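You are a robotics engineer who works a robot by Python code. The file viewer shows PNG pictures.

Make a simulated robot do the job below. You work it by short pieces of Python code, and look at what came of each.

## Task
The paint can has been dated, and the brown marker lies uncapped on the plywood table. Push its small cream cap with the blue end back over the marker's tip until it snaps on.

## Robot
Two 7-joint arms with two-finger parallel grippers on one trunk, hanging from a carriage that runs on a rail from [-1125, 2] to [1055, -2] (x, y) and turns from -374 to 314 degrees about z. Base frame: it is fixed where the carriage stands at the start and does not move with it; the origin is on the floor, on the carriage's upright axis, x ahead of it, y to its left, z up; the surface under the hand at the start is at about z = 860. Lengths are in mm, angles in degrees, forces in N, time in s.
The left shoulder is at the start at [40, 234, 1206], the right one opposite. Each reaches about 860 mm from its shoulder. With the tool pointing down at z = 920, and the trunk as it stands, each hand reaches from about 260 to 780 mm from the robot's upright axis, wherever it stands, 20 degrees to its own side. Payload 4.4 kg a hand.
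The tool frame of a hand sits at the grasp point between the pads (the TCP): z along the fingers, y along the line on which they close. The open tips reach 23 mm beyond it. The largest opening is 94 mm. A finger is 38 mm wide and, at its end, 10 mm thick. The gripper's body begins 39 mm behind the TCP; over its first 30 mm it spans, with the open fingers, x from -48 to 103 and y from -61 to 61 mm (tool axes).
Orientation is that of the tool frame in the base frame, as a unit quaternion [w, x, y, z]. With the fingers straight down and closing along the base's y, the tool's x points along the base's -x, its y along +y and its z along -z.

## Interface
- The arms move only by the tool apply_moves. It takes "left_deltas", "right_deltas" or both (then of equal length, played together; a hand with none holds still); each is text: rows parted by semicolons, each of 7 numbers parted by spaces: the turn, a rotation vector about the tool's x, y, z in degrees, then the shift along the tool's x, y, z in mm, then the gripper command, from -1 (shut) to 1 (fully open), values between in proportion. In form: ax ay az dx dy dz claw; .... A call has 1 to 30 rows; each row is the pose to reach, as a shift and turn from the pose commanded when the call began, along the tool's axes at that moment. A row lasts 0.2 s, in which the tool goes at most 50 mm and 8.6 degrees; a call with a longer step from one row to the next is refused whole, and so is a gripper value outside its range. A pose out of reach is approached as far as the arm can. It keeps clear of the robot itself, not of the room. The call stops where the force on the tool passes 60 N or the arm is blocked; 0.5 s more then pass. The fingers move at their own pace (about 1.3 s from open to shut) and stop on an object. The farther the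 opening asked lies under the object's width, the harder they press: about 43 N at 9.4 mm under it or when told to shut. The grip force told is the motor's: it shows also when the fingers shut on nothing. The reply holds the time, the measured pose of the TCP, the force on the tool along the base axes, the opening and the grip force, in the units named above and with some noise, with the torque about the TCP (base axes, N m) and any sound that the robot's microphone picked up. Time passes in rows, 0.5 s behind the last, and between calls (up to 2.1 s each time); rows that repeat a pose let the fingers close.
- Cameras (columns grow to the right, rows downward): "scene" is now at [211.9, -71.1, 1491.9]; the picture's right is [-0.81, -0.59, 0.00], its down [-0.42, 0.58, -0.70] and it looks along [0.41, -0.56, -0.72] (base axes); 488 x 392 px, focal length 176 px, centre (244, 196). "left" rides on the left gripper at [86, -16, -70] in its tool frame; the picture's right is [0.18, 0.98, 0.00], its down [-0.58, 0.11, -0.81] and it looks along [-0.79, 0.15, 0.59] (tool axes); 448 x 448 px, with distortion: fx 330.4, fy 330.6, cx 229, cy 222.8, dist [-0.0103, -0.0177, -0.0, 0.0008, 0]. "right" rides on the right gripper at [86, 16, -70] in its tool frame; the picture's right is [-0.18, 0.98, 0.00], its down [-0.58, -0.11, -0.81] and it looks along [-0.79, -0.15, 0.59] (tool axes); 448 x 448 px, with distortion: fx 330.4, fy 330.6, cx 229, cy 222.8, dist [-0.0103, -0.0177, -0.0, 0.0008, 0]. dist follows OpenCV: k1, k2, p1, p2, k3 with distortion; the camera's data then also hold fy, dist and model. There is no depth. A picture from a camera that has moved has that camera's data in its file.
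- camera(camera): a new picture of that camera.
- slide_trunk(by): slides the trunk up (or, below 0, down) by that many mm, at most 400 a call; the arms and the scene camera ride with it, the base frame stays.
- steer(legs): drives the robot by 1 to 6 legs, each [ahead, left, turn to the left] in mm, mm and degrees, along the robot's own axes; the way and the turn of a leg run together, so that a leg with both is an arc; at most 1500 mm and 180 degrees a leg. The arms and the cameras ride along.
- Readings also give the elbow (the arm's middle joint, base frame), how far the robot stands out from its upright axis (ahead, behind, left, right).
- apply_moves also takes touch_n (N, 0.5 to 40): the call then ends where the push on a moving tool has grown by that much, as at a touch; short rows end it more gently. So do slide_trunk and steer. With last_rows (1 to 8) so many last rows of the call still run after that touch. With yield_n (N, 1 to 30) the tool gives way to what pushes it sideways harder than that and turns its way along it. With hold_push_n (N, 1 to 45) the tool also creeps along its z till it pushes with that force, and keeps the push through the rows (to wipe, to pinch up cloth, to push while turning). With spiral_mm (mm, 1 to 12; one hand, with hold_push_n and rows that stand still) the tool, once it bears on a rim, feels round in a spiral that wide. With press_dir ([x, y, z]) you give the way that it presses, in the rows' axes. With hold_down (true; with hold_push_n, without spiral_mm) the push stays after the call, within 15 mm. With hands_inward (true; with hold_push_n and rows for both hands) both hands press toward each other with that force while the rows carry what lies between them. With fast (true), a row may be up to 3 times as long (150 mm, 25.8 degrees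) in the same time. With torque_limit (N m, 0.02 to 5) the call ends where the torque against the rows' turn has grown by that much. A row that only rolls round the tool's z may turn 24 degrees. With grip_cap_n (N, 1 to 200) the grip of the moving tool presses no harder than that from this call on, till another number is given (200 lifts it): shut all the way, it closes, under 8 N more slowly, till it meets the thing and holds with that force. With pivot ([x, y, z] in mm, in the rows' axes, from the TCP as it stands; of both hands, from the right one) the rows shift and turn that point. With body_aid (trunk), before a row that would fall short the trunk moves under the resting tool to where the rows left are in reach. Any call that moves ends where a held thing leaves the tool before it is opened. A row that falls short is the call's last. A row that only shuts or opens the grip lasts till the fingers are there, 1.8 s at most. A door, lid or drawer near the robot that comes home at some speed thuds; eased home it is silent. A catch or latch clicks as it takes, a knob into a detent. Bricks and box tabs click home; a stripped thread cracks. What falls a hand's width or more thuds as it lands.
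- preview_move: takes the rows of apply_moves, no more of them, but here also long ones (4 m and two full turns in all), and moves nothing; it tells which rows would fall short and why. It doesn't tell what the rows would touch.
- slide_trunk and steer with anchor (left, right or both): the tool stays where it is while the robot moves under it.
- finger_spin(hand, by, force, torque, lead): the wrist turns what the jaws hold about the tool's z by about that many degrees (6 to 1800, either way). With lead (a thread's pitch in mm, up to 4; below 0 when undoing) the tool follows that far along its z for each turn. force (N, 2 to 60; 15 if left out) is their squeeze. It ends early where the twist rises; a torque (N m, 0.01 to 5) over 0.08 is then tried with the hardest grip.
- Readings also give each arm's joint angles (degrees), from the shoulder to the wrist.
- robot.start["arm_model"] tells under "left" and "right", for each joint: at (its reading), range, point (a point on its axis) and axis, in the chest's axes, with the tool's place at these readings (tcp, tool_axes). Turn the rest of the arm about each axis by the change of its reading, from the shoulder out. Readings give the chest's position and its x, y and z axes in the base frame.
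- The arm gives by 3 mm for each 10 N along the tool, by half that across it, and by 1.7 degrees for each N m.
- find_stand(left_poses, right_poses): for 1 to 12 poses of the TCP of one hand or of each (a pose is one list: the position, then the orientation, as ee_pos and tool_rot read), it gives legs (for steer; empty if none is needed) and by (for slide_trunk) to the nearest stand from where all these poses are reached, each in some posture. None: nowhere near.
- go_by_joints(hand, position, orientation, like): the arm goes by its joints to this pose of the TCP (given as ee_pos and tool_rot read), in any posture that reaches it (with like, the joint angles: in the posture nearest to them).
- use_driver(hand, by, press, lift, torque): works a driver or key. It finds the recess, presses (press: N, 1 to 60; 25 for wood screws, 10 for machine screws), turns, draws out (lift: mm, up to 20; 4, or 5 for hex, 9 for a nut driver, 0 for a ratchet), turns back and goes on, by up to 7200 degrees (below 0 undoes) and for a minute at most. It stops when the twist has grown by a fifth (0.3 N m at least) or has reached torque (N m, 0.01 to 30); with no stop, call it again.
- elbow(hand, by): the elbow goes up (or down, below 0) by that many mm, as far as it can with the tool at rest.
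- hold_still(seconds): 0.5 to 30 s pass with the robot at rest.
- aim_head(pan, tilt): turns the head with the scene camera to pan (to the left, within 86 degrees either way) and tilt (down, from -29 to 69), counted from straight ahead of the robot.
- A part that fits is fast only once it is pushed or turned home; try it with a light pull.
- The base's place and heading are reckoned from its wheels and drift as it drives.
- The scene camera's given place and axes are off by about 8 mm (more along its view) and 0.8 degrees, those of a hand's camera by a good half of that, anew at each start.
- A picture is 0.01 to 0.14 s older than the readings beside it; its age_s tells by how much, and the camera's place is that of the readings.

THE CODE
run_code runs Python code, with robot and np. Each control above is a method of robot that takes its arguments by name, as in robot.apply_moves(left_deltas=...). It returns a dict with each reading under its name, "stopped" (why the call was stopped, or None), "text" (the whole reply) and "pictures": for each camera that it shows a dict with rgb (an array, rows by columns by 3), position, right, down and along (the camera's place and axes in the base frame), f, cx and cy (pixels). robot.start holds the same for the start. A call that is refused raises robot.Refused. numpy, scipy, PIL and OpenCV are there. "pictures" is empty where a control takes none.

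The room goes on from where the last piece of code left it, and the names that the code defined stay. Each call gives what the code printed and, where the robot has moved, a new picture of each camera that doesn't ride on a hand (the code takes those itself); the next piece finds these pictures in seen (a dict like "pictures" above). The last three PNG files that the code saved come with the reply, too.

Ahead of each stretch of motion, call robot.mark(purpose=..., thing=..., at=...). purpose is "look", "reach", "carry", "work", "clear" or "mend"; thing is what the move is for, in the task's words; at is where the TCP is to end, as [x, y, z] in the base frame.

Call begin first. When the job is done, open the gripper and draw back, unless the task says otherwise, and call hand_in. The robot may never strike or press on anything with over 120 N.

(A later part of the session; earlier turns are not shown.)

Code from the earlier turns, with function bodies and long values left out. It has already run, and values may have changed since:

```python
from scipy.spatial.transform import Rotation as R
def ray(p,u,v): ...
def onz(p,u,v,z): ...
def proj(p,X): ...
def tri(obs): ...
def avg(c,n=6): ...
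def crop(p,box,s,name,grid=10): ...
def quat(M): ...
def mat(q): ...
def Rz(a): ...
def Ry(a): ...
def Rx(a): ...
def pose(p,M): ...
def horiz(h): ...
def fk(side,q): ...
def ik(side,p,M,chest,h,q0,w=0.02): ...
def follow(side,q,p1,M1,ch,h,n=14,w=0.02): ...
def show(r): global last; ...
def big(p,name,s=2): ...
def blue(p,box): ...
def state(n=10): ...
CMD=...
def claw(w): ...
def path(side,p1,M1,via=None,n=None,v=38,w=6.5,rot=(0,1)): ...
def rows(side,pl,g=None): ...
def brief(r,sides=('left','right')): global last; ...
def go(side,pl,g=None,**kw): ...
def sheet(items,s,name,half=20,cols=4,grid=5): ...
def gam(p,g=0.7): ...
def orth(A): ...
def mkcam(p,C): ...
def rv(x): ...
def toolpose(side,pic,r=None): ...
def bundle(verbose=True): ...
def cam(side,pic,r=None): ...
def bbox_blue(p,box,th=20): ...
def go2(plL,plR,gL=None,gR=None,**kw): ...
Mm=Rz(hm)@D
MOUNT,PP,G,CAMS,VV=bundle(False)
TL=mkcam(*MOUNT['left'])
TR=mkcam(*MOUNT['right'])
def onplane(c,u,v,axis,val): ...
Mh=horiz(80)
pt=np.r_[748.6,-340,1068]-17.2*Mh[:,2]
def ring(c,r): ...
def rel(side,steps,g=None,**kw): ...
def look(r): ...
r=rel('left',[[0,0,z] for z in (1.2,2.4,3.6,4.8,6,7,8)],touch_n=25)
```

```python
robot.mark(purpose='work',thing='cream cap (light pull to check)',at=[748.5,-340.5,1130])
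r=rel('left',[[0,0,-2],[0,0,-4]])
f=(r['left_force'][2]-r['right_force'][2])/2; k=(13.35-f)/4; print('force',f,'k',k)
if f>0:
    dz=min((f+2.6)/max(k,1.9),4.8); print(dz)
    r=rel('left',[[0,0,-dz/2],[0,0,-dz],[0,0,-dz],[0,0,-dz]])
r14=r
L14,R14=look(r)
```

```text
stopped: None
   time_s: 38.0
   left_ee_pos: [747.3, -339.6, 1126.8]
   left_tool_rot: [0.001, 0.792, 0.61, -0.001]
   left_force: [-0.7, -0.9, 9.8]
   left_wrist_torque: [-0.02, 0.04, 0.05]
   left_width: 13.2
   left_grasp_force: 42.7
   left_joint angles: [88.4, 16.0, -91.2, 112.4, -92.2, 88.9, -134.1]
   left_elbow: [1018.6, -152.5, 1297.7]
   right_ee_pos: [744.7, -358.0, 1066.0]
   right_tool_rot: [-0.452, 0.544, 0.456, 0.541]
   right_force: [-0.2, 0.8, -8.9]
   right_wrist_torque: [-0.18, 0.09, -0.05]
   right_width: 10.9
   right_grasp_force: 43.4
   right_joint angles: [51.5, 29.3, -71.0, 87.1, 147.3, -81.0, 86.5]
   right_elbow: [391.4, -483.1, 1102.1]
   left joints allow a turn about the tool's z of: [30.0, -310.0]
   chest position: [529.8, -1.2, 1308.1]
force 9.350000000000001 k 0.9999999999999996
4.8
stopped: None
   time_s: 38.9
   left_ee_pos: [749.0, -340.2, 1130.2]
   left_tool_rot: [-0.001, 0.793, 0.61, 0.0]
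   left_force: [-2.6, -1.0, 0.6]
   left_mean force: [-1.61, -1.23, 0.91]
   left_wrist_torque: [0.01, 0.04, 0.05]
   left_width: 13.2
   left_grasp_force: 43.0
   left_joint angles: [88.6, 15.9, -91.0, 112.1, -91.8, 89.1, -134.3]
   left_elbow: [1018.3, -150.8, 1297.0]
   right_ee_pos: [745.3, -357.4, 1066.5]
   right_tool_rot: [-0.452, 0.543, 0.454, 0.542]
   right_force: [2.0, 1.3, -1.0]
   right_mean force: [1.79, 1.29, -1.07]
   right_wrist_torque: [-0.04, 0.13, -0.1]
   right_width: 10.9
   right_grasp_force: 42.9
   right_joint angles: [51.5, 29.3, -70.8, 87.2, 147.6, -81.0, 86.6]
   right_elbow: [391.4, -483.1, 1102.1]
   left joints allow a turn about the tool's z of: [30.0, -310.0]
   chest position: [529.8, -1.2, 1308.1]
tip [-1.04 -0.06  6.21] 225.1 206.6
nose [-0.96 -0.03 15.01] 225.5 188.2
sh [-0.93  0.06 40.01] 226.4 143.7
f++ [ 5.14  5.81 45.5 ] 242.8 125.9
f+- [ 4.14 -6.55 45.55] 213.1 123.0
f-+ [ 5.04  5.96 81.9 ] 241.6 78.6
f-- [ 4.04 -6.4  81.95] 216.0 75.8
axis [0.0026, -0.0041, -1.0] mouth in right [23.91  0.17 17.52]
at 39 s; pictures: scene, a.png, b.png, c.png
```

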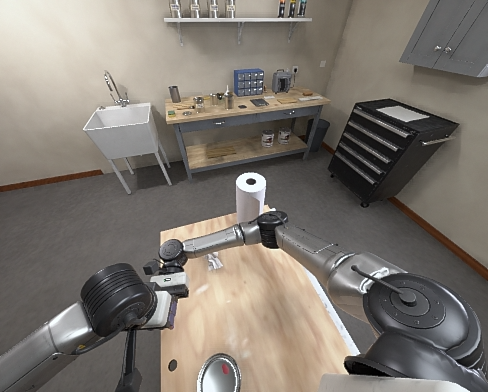

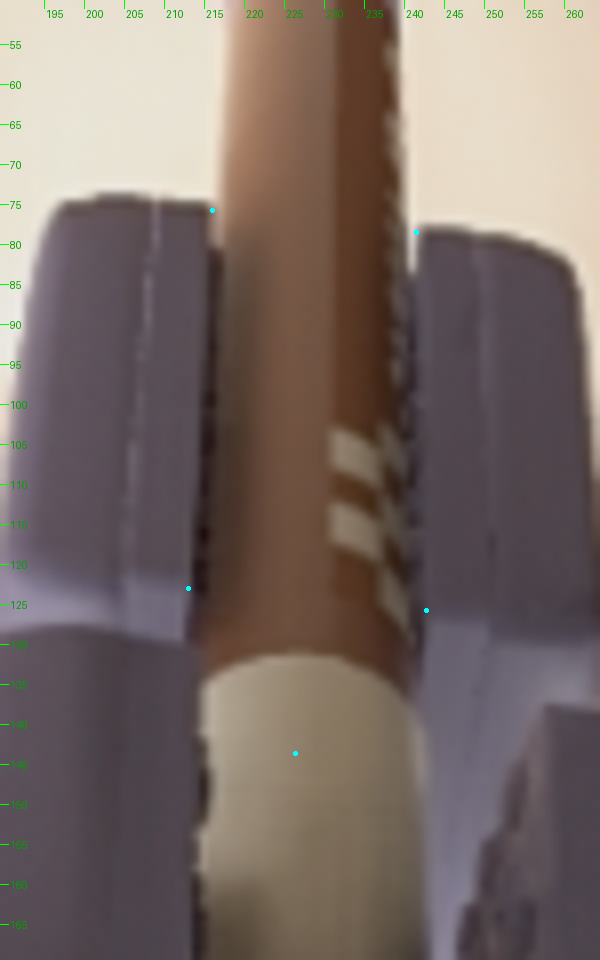

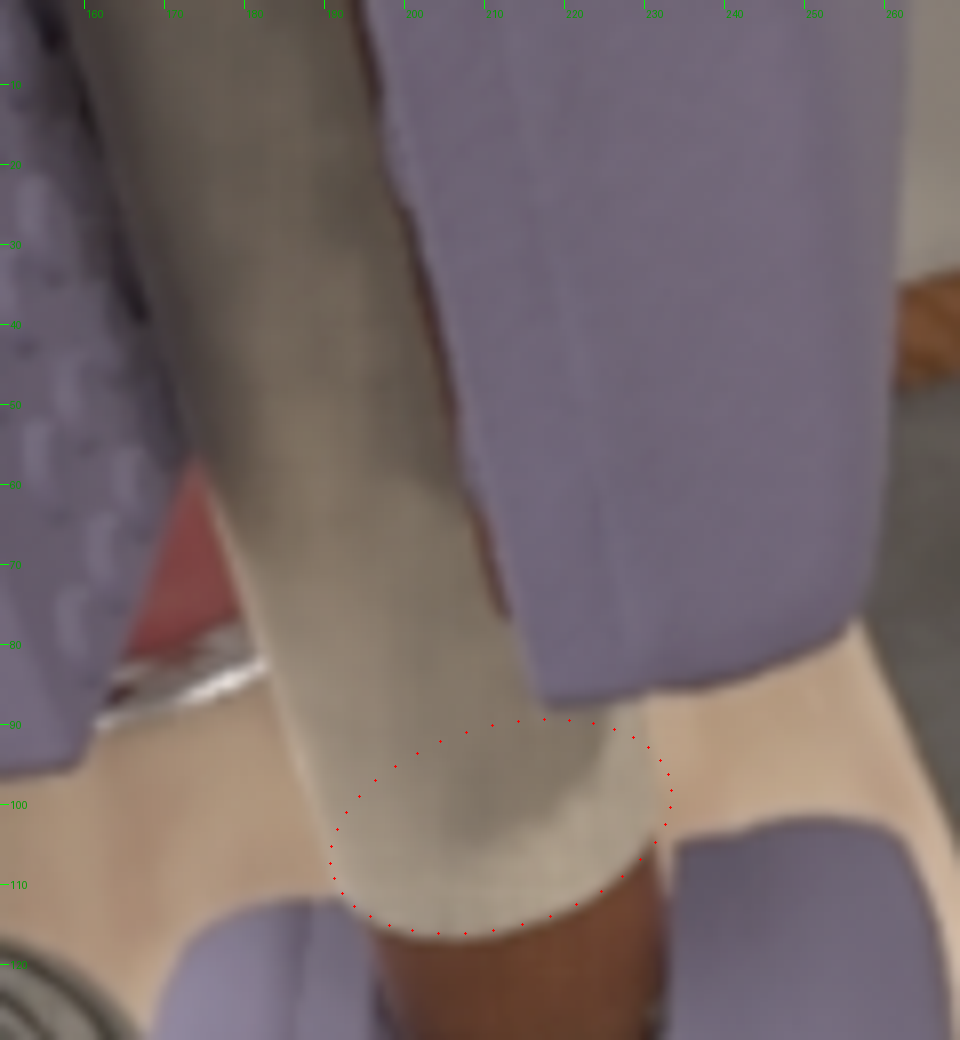

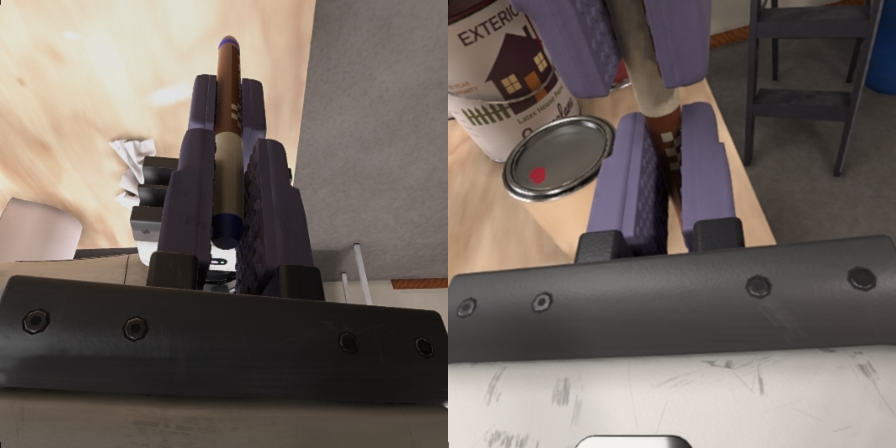

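```python
r=rel('left',[[0,0,-1],[0,0,-2.0],[0,0,-2.0],[0,0,-2.0]]); r15=r
L15,R15=look(r)
```

```text
stopped: None
   time_s: 39.8
   left_ee_pos: [749.5, -339.9, 1129.5]
   left_tool_rot: [-0.001, 0.793, 0.61, -0.001]
   left_force: [-3.7, -1.9, -2.2]
   left_mean force: [-3.34, -1.79, -2.85]
   left_wrist_torque: [-0.03, 0.11, 0.01]
   left_width: 13.2
   left_grasp_force: 42.8
   left_joint angles: [88.6, 16.1, -91.0, 112.3, -91.7, 89.1, -134.3]
   left_elbow: [1021.8, -152.0, 1295.5]
   right_ee_pos: [746.5, -356.6, 1066.9]
   right_tool_rot: [-0.452, 0.543, 0.454, 0.542]
   right_force: [3.0, 2.6, 3.1]
   right_mean force: [3.12, 1.96, 2.94]
   right_wrist_torque: [-0.07, 0.1, -0.11]
   right_width: 10.9
   right_grasp_force: 42.9
   right_joint angles: [51.5, 29.3, -70.9, 87.3, 147.6, -80.8, 86.7]
   right_elbow: [391.4, -483.1, 1102.1]
   left joints allow a turn about the tool's z of: [30.0, -310.0]
   chest position: [529.8, -1.2, 1308.1]
tip [-0.76 -0.84  5.74] 223.0 206.9
nose [-0.68 -0.81 14.54] 223.5 188.3
sh [-0.64 -0.72 39.54] 224.7 143.7
f++ [ 5.42  5.04 45.03] 241.1 125.7
f+- [ 4.43 -7.32 45.08] 211.3 122.9
f-+ [ 5.34  5.19 81.43] 240.2 78.3
f-- [ 4.35 -7.17 81.48] 214.5 75.5
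axis [0.0023, -0.0042, -1.0] mouth in right [23.43  0.92 17.17]
at 40 s; pictures: scene, a.png, b.png, c.png
```

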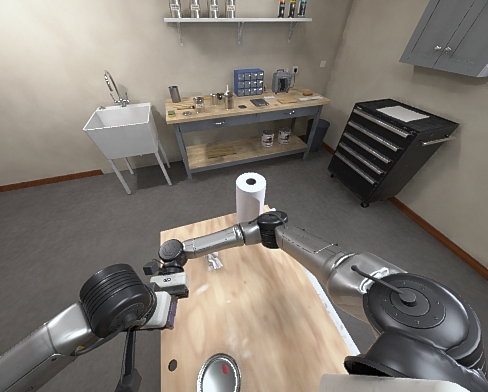

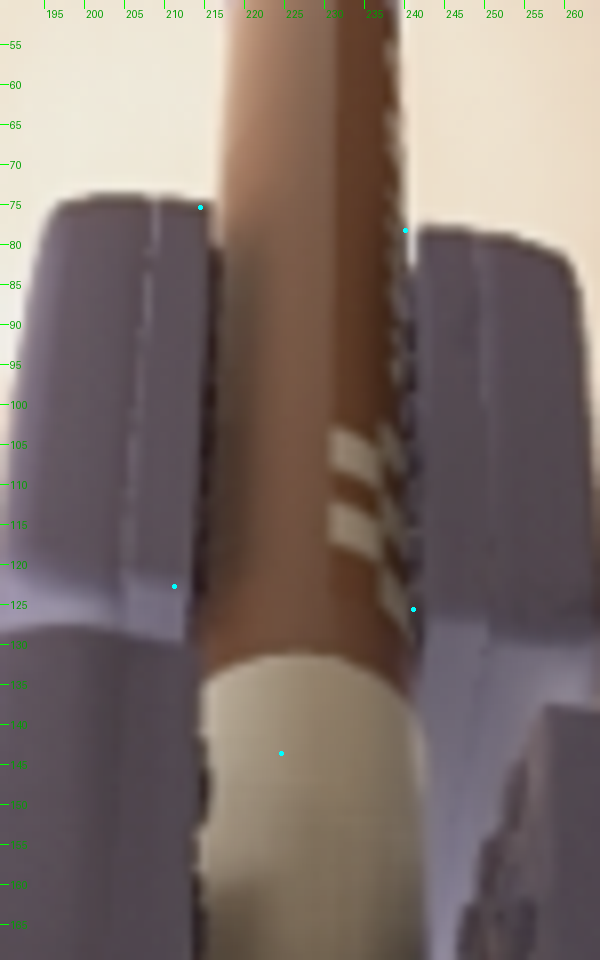

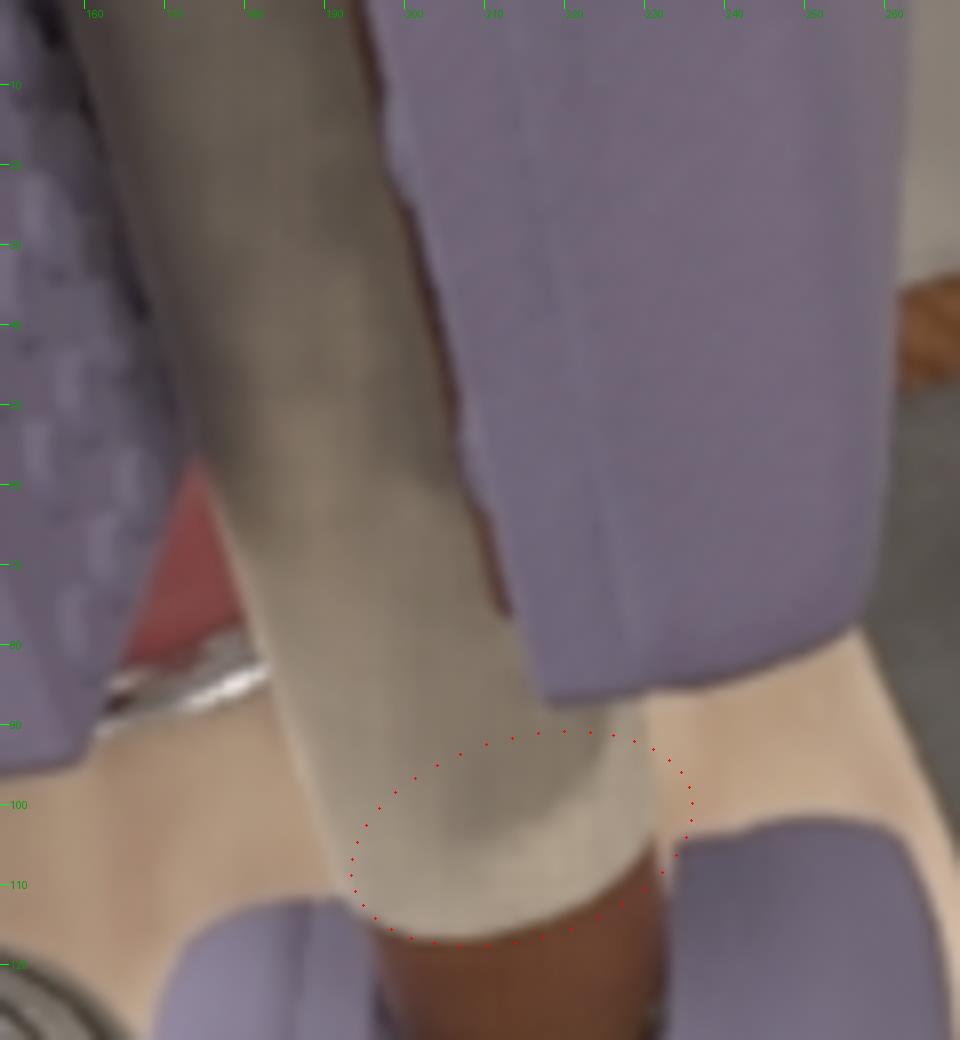

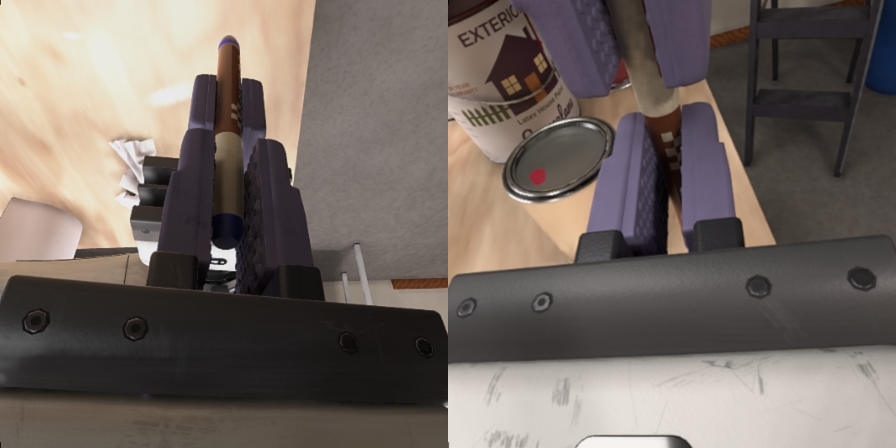

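```python
print('rag corners',[onz(CAMS['R0'],u,v,865) for u,v in [(246,137),(247,125),(239,103),(208,166),(229,146)]])
CMD['left']=(np.array([749.8,-339.6,1131.]),CMD['left'][1])
pl=[CMD['left']]+path('left',[775,-300,1240],CMD['left'][1],via=[[749.8,-339.6,1205]],n=7)
g=[claw(36)]+[1]*7
print(robot.preview_move(left_deltas=rows('left',pl,g))['text'])
robot.mark(purpose='clear',thing='cream cap',at=[775,-300,1240])
r=go('left',pl,g); r16=r
L16=avg('left',8); R16=avg('right',8); big(L16,'a.png'); big(R16,'b.png')
```

```text
rag corners [array([ 632.56, -519.13,  865.  ]), array([ 612.24, -514.7 ,  865.  ]), array([ 576.06, -519.89,  865.  ]), array([ 677.98, -586.35,  865.  ]), array([ 644.35, -546.23,  865.  ])]
every row is in reach
stopped: None
   time_s: 42.7
   left_ee_pos: [773.4, -299.8, 1240.8]
   left_tool_rot: [0.0, 0.792, 0.61, -0.001]
   left_force: [0.4, -0.6, 0.4]
   left_wrist_torque: [0.02, 0.03, 0.03]
   left_width: 93.7
   left_grasp_force: 0.1
   left_joint angles: [97.5, 22.3, -81.3, 118.1, -78.4, 96.6, -133.4]
   left_elbow: [1043.0, -118.9, 1356.7]
   right_ee_pos: [745.2, -357.4, 1066.0]
   right_tool_rot: [-0.454, 0.541, 0.456, 0.542]
   right_force: [-0.6, 0.0, -0.7]
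   right_wrist_torque: [0.04, -0.03, 0.01]
   right_width: 10.9
   right_grasp_force: 42.8
   right_joint angles: [51.4, 29.4, -70.8, 87.1, 147.6, -81.2, 86.4]
   right_elbow: [396.2, -484.1, 1101.5]
   left joints allow a turn about the tool's z of: [40.0, -360.0]
   chest position: [529.9, -1.2, 1308.1]
at 43 s; pictures: scene, a.png, b.png
```

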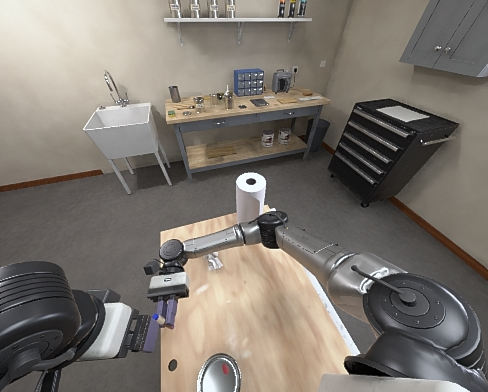

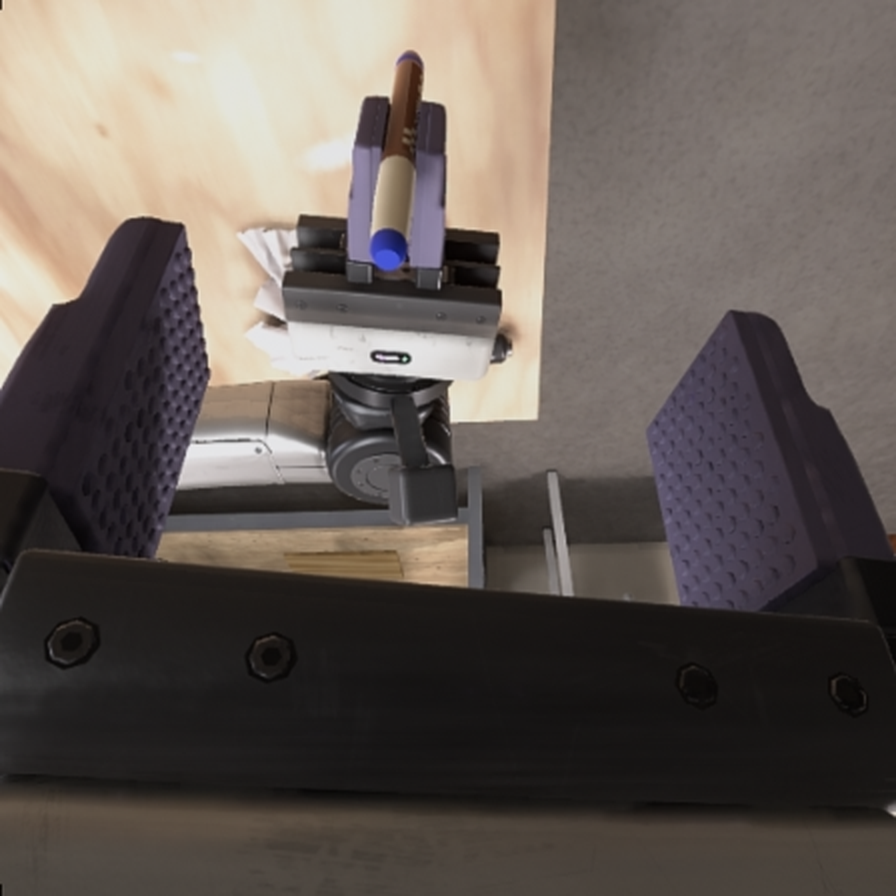

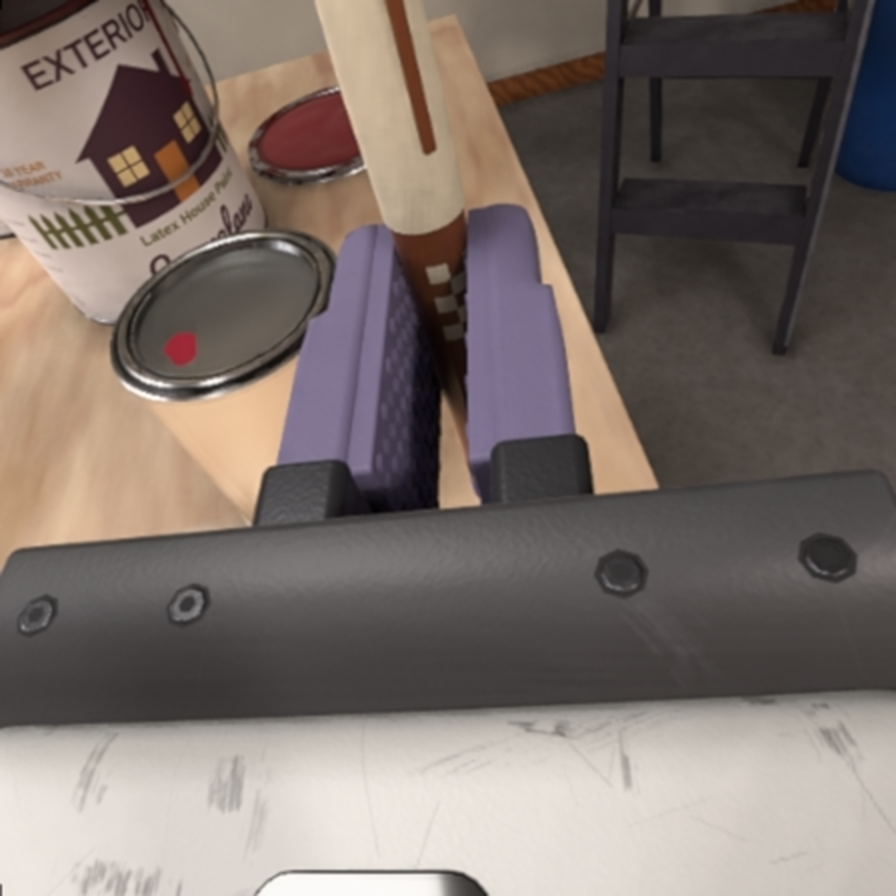

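```python
pR,MR=toolpose('right',R16,r16); CMD['right']=((pR+pt)/2,orth(MR+Mh))
pp=np.array([718,-481,891.])
pl=path('right',pp,Mm,via=[pp+[0,0,135]],rot=(0,.93),w=8.2)
pr=robot.preview_move(right_deltas=rows('right',pl))['text']; print(len(pl),pr,min((p_+M_@[-66,0,17])[2] for p_,M_ in pl))
if pr.startswith('every'):
    robot.mark(purpose='carry',thing='capped brown marker',at=[718,-481,883.5])
    r=go('right',pl); r17=r
    R17=avg('right',6); big(R17,'b.png')
    pR,MR=toolpose('right',R17,r17); print(pR,np.degrees(R.from_matrix(Mm.T@MR).as_rotvec()))
```

```text
23 every row is in reach 874.0
stopped: None
   time_s: 47.6
   left_ee_pos: [773.4, -300.1, 1240.4]
   left_tool_rot: [-0.001, 0.792, 0.61, 0.0]
   left_force: [0.3, -0.4, -0.3]
   left_wrist_torque: [0.03, -0.02, 0.03]
   left_width: 93.7
   left_grasp_force: 0.1
   left_joint angles: [97.4, 22.2, -81.3, 118.0, -78.4, 96.7, -133.4]
   left_elbow: [1043.0, -118.9, 1356.7]
   right_ee_pos: [716.2, -481.1, 891.6]
   right_tool_rot: [0.0, -0.147, 0.989, -0.001]
   right_force: [-0.3, 0.3, 0.1]
   right_wrist_torque: [-0.02, 0.0, -0.01]
   right_width: 10.9
   right_grasp_force: 42.7
   right_joint angles: [63.3, 30.4, -93.2, 91.3, 65.7, -74.5, -6.3]
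   right_elbow: [408.4, -511.9, 1152.9]
   right joints allow a turn about the tool's z of: [230.0, -170.0]
   chest position: [529.9, -1.2, 1308.0]
[ 716.59 -480.92  891.11] [0.08 0.04 0.16]
at 48 s; pictures: scene, b.png
```

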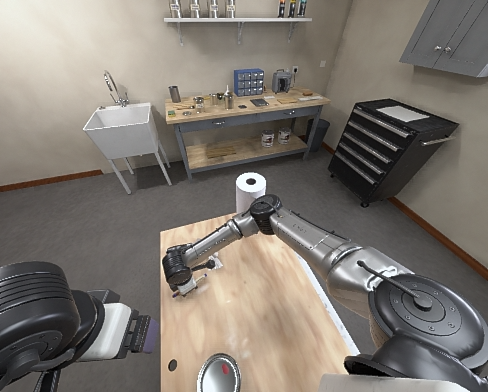

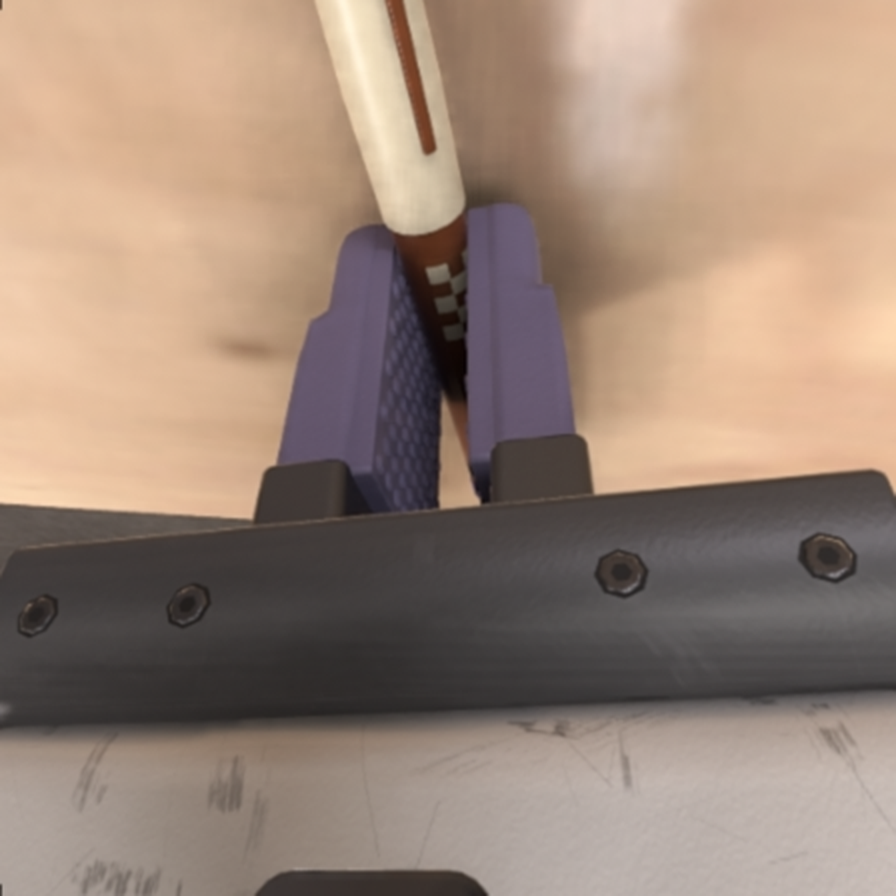

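```python
r=rel('right',[[0,0,z] for z in (2.5,4.6,6.2,7.3,8.1)],touch_n=2.0); r18=r
R18=avg('right',6); big(R18,'b.png'); print(toolpose('right',R18,r18)[0])
```

```text
stopped: stopped in row 5 (right hand): the force on the tool changed by as much as was asked; the commanded pose now lies on the row's line, as far along as the tool got
   time_s: 49.2
   left_ee_pos: [773.3, -300.2, 1240.3]
   left_tool_rot: [-0.001, 0.792, 0.61, 0.0]
   left_force: [0.5, -0.1, 0.4]
   left_wrist_torque: [0.02, -0.05, -0.03]
   left_width: 93.7
   left_grasp_force: 0.1
   left_joint angles: [97.4, 22.2, -81.3, 118.0, -78.4, 96.7, -133.4]
   left_elbow: [1043.0, -118.9, 1356.7]
   right_ee_pos: [716.9, -482.2, 884.4]
   right_tool_rot: [-0.001, -0.147, 0.989, -0.001]
   right_force: [0.1, 0.3, 0.9]
   right_wrist_torque: [0.02, -0.01, -0.02]
   right_width: 10.9
   right_grasp_force: 42.7
   right_joint angles: [62.7, 30.1, -93.4, 90.4, 65.3, -73.9, -6.6]
   right_elbow: [406.4, -507.5, 1150.2]
   right joints allow a turn about the tool's z of: [230.0, -170.0]
   chest position: [529.9, -1.2, 1308.0]
   stopped in row 5 (right hand): the force on the tool changed by as much as was asked; the commanded pose now lies on the row's line, as far along as the tool got
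[ 716.81 -481.53  884.7 ]
at 49 s; pictures: scene, b.png
```

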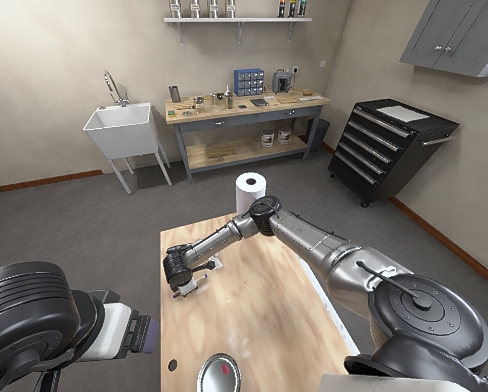

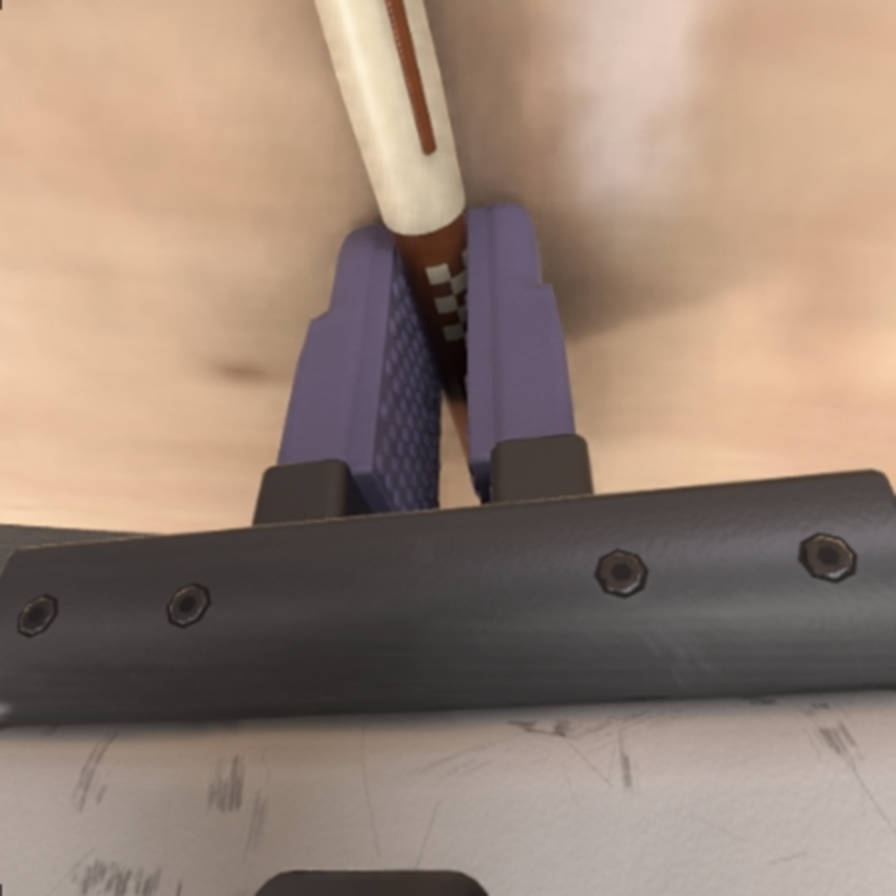

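```python
CMD['right']=(np.array([717,-481.5,884.3]),Mm)
robot.mark(purpose='clear',thing='capped brown marker',at=[665,-490,1060])
r=rel('right',[[0,0,0]],claw(30)); r19=r
R19=avg('right',6); big(R19,'b.png')
```

```text
stopped: None
   time_s: 49.9
   left_ee_pos: [773.3, -300.2, 1240.4]
   left_tool_rot: [-0.001, 0.792, 0.61, 0.0]
   left_force: [-0.3, 0.0, 0.6]
   left_mean force: [0.12, 0.15, -0.2]
   left_wrist_torque: [0.01, 0.03, 0.02]
   left_width: 93.7
   left_grasp_force: 0.0
   left_joint angles: [97.4, 22.2, -81.3, 118.0, -78.4, 96.7, -133.4]
   left_elbow: [1043.0, -118.9, 1356.7]
   right_ee_pos: [716.9, -482.2, 884.3]
   right_tool_rot: [-0.001, -0.147, 0.989, -0.001]
   right_force: [0.5, 0.0, -0.2]
   right_mean force: [0.22, 0.21, 0.46]
   right_wrist_torque: [0.01, 0.0, 0.01]
   right_width: 29.6
   right_grasp_force: 0.0
   right_joint angles: [62.7, 30.1, -93.4, 90.4, 65.3, -73.9, -6.6]
   right_elbow: [406.4, -507.5, 1150.2]
   right joints allow a turn about the tool's z of: [230.0, -170.0]
   chest position: [529.8, -1.2, 1308.0]
at 50 s; pictures: scene, b.png
```

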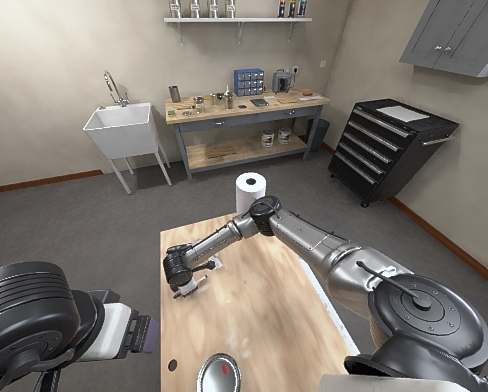

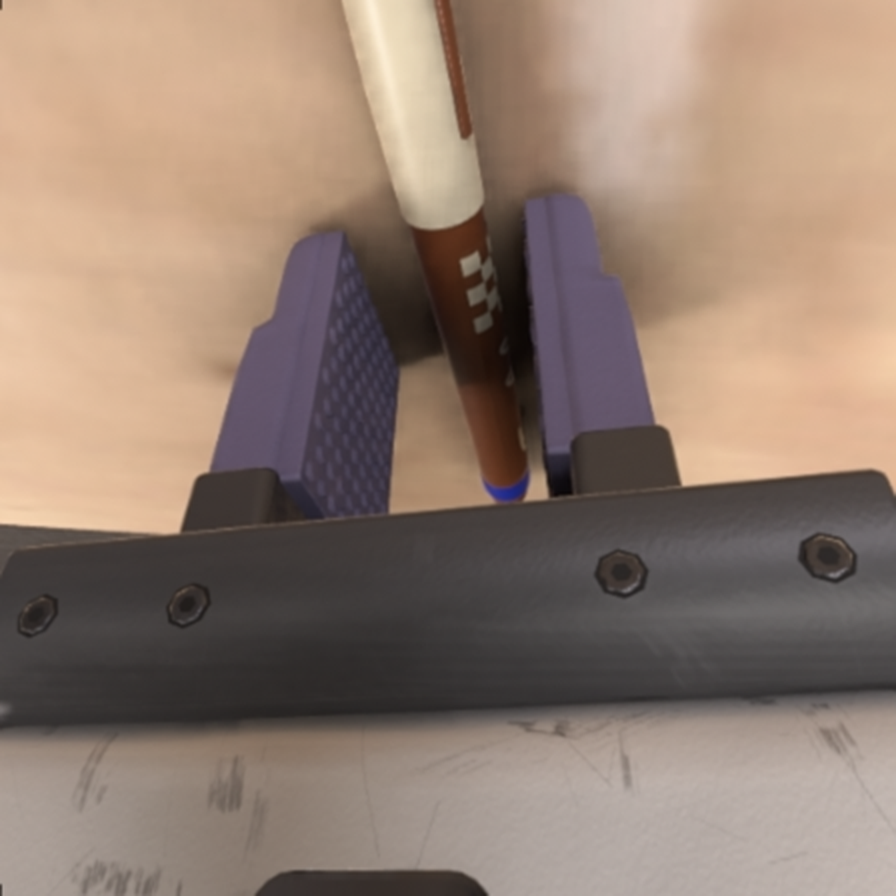

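```python
def mpos(p):
    a=p['rgb'][20:60].astype(float); m=(a[...,1]/(a[...,0]+1)>0.93)&(a[...,1]>150); return np.nonzero(m)[1].mean()
Ra=avg('right',3); print(mpos(R19),mpos(Ra))
if abs(mpos(Ra)-mpos(R19))<2:
    pl=path('right',[660,-492,1060],Mm,via=[[717,-481.5,990]],n=8)
    r=go('right',pl,1); r20=r
R20=avg('right',8); L20=avg('left',8); big(R20,'b.png'); big(L20,'a.png')
```

```text
193.10084033613447 193.34319526627218
stopped: None
   time_s: 51.9
   left_ee_pos: [773.1, -300.3, 1240.3]
   left_tool_rot: [0.0, 0.792, 0.61, -0.001]
   left_force: [0.3, 1.4, 0.3]
   left_wrist_torque: [-0.02, 0.0, 0.0]
   left_width: 93.7
   left_grasp_force: 0.0
   left_joint angles: [97.5, 22.2, -81.3, 118.0, -78.4, 96.7, -133.4]
   left_elbow: [1043.0, -118.9, 1356.7]
   right_ee_pos: [661.7, -491.9, 1059.1]
   right_tool_rot: [-0.002, -0.147, 0.989, -0.002]
   right_force: [-0.5, 0.8, 0.1]
   right_wrist_torque: [0.01, -0.02, -0.01]
   right_width: 94.0
   right_grasp_force: 0.0
   right_joint angles: [75.9, 43.3, -86.1, 111.8, 78.2, -88.7, -3.0]
   right_elbow: [340.1, -536.5, 1237.1]
   right joints allow a turn about the tool's z of: [180.0, -170.0]
   chest position: [529.3, -0.4, 1306.1]
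at 52 s; pictures: scene, b.png, a.png
```

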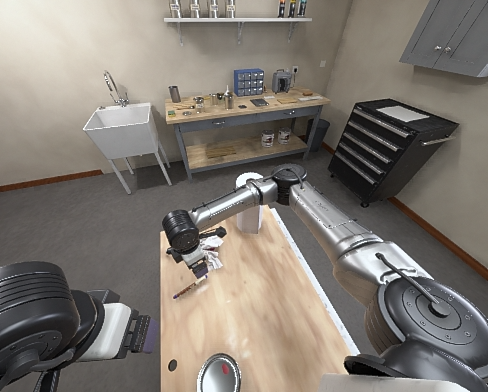

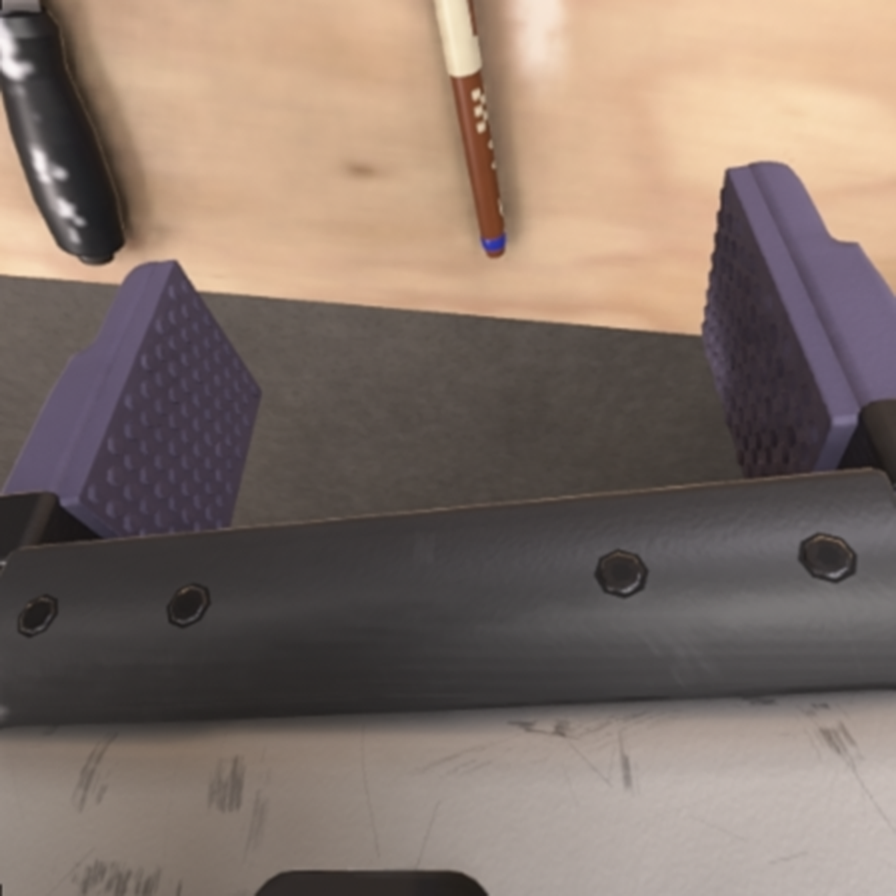

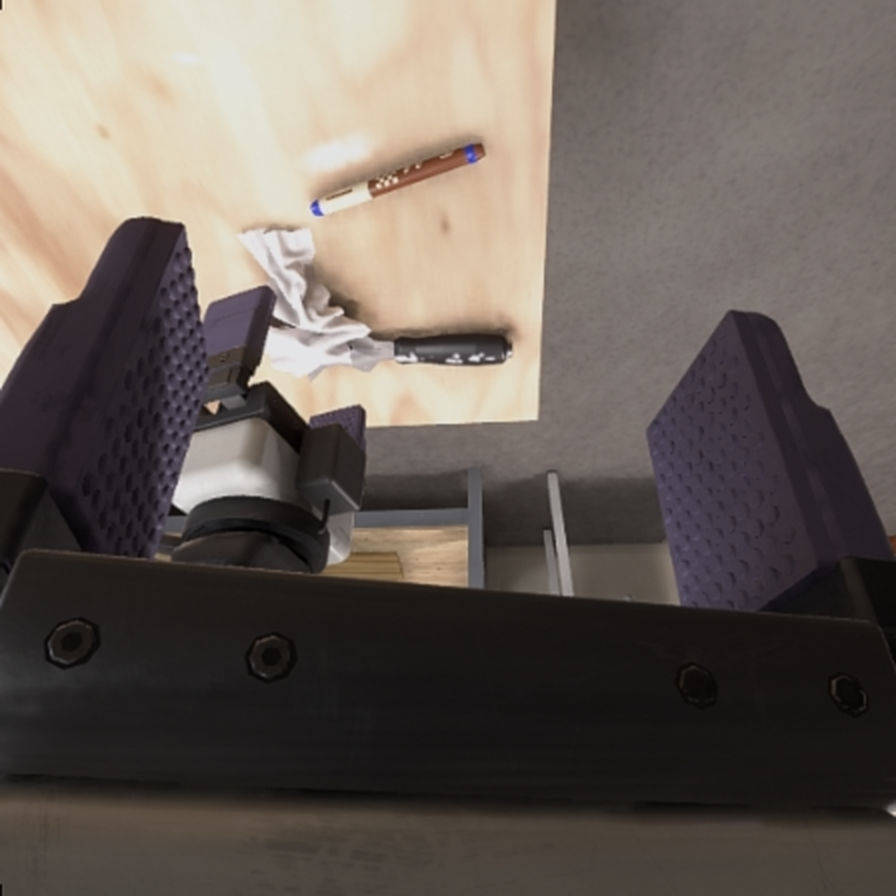

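Request:
hand_in()

```text
Handed in.
```

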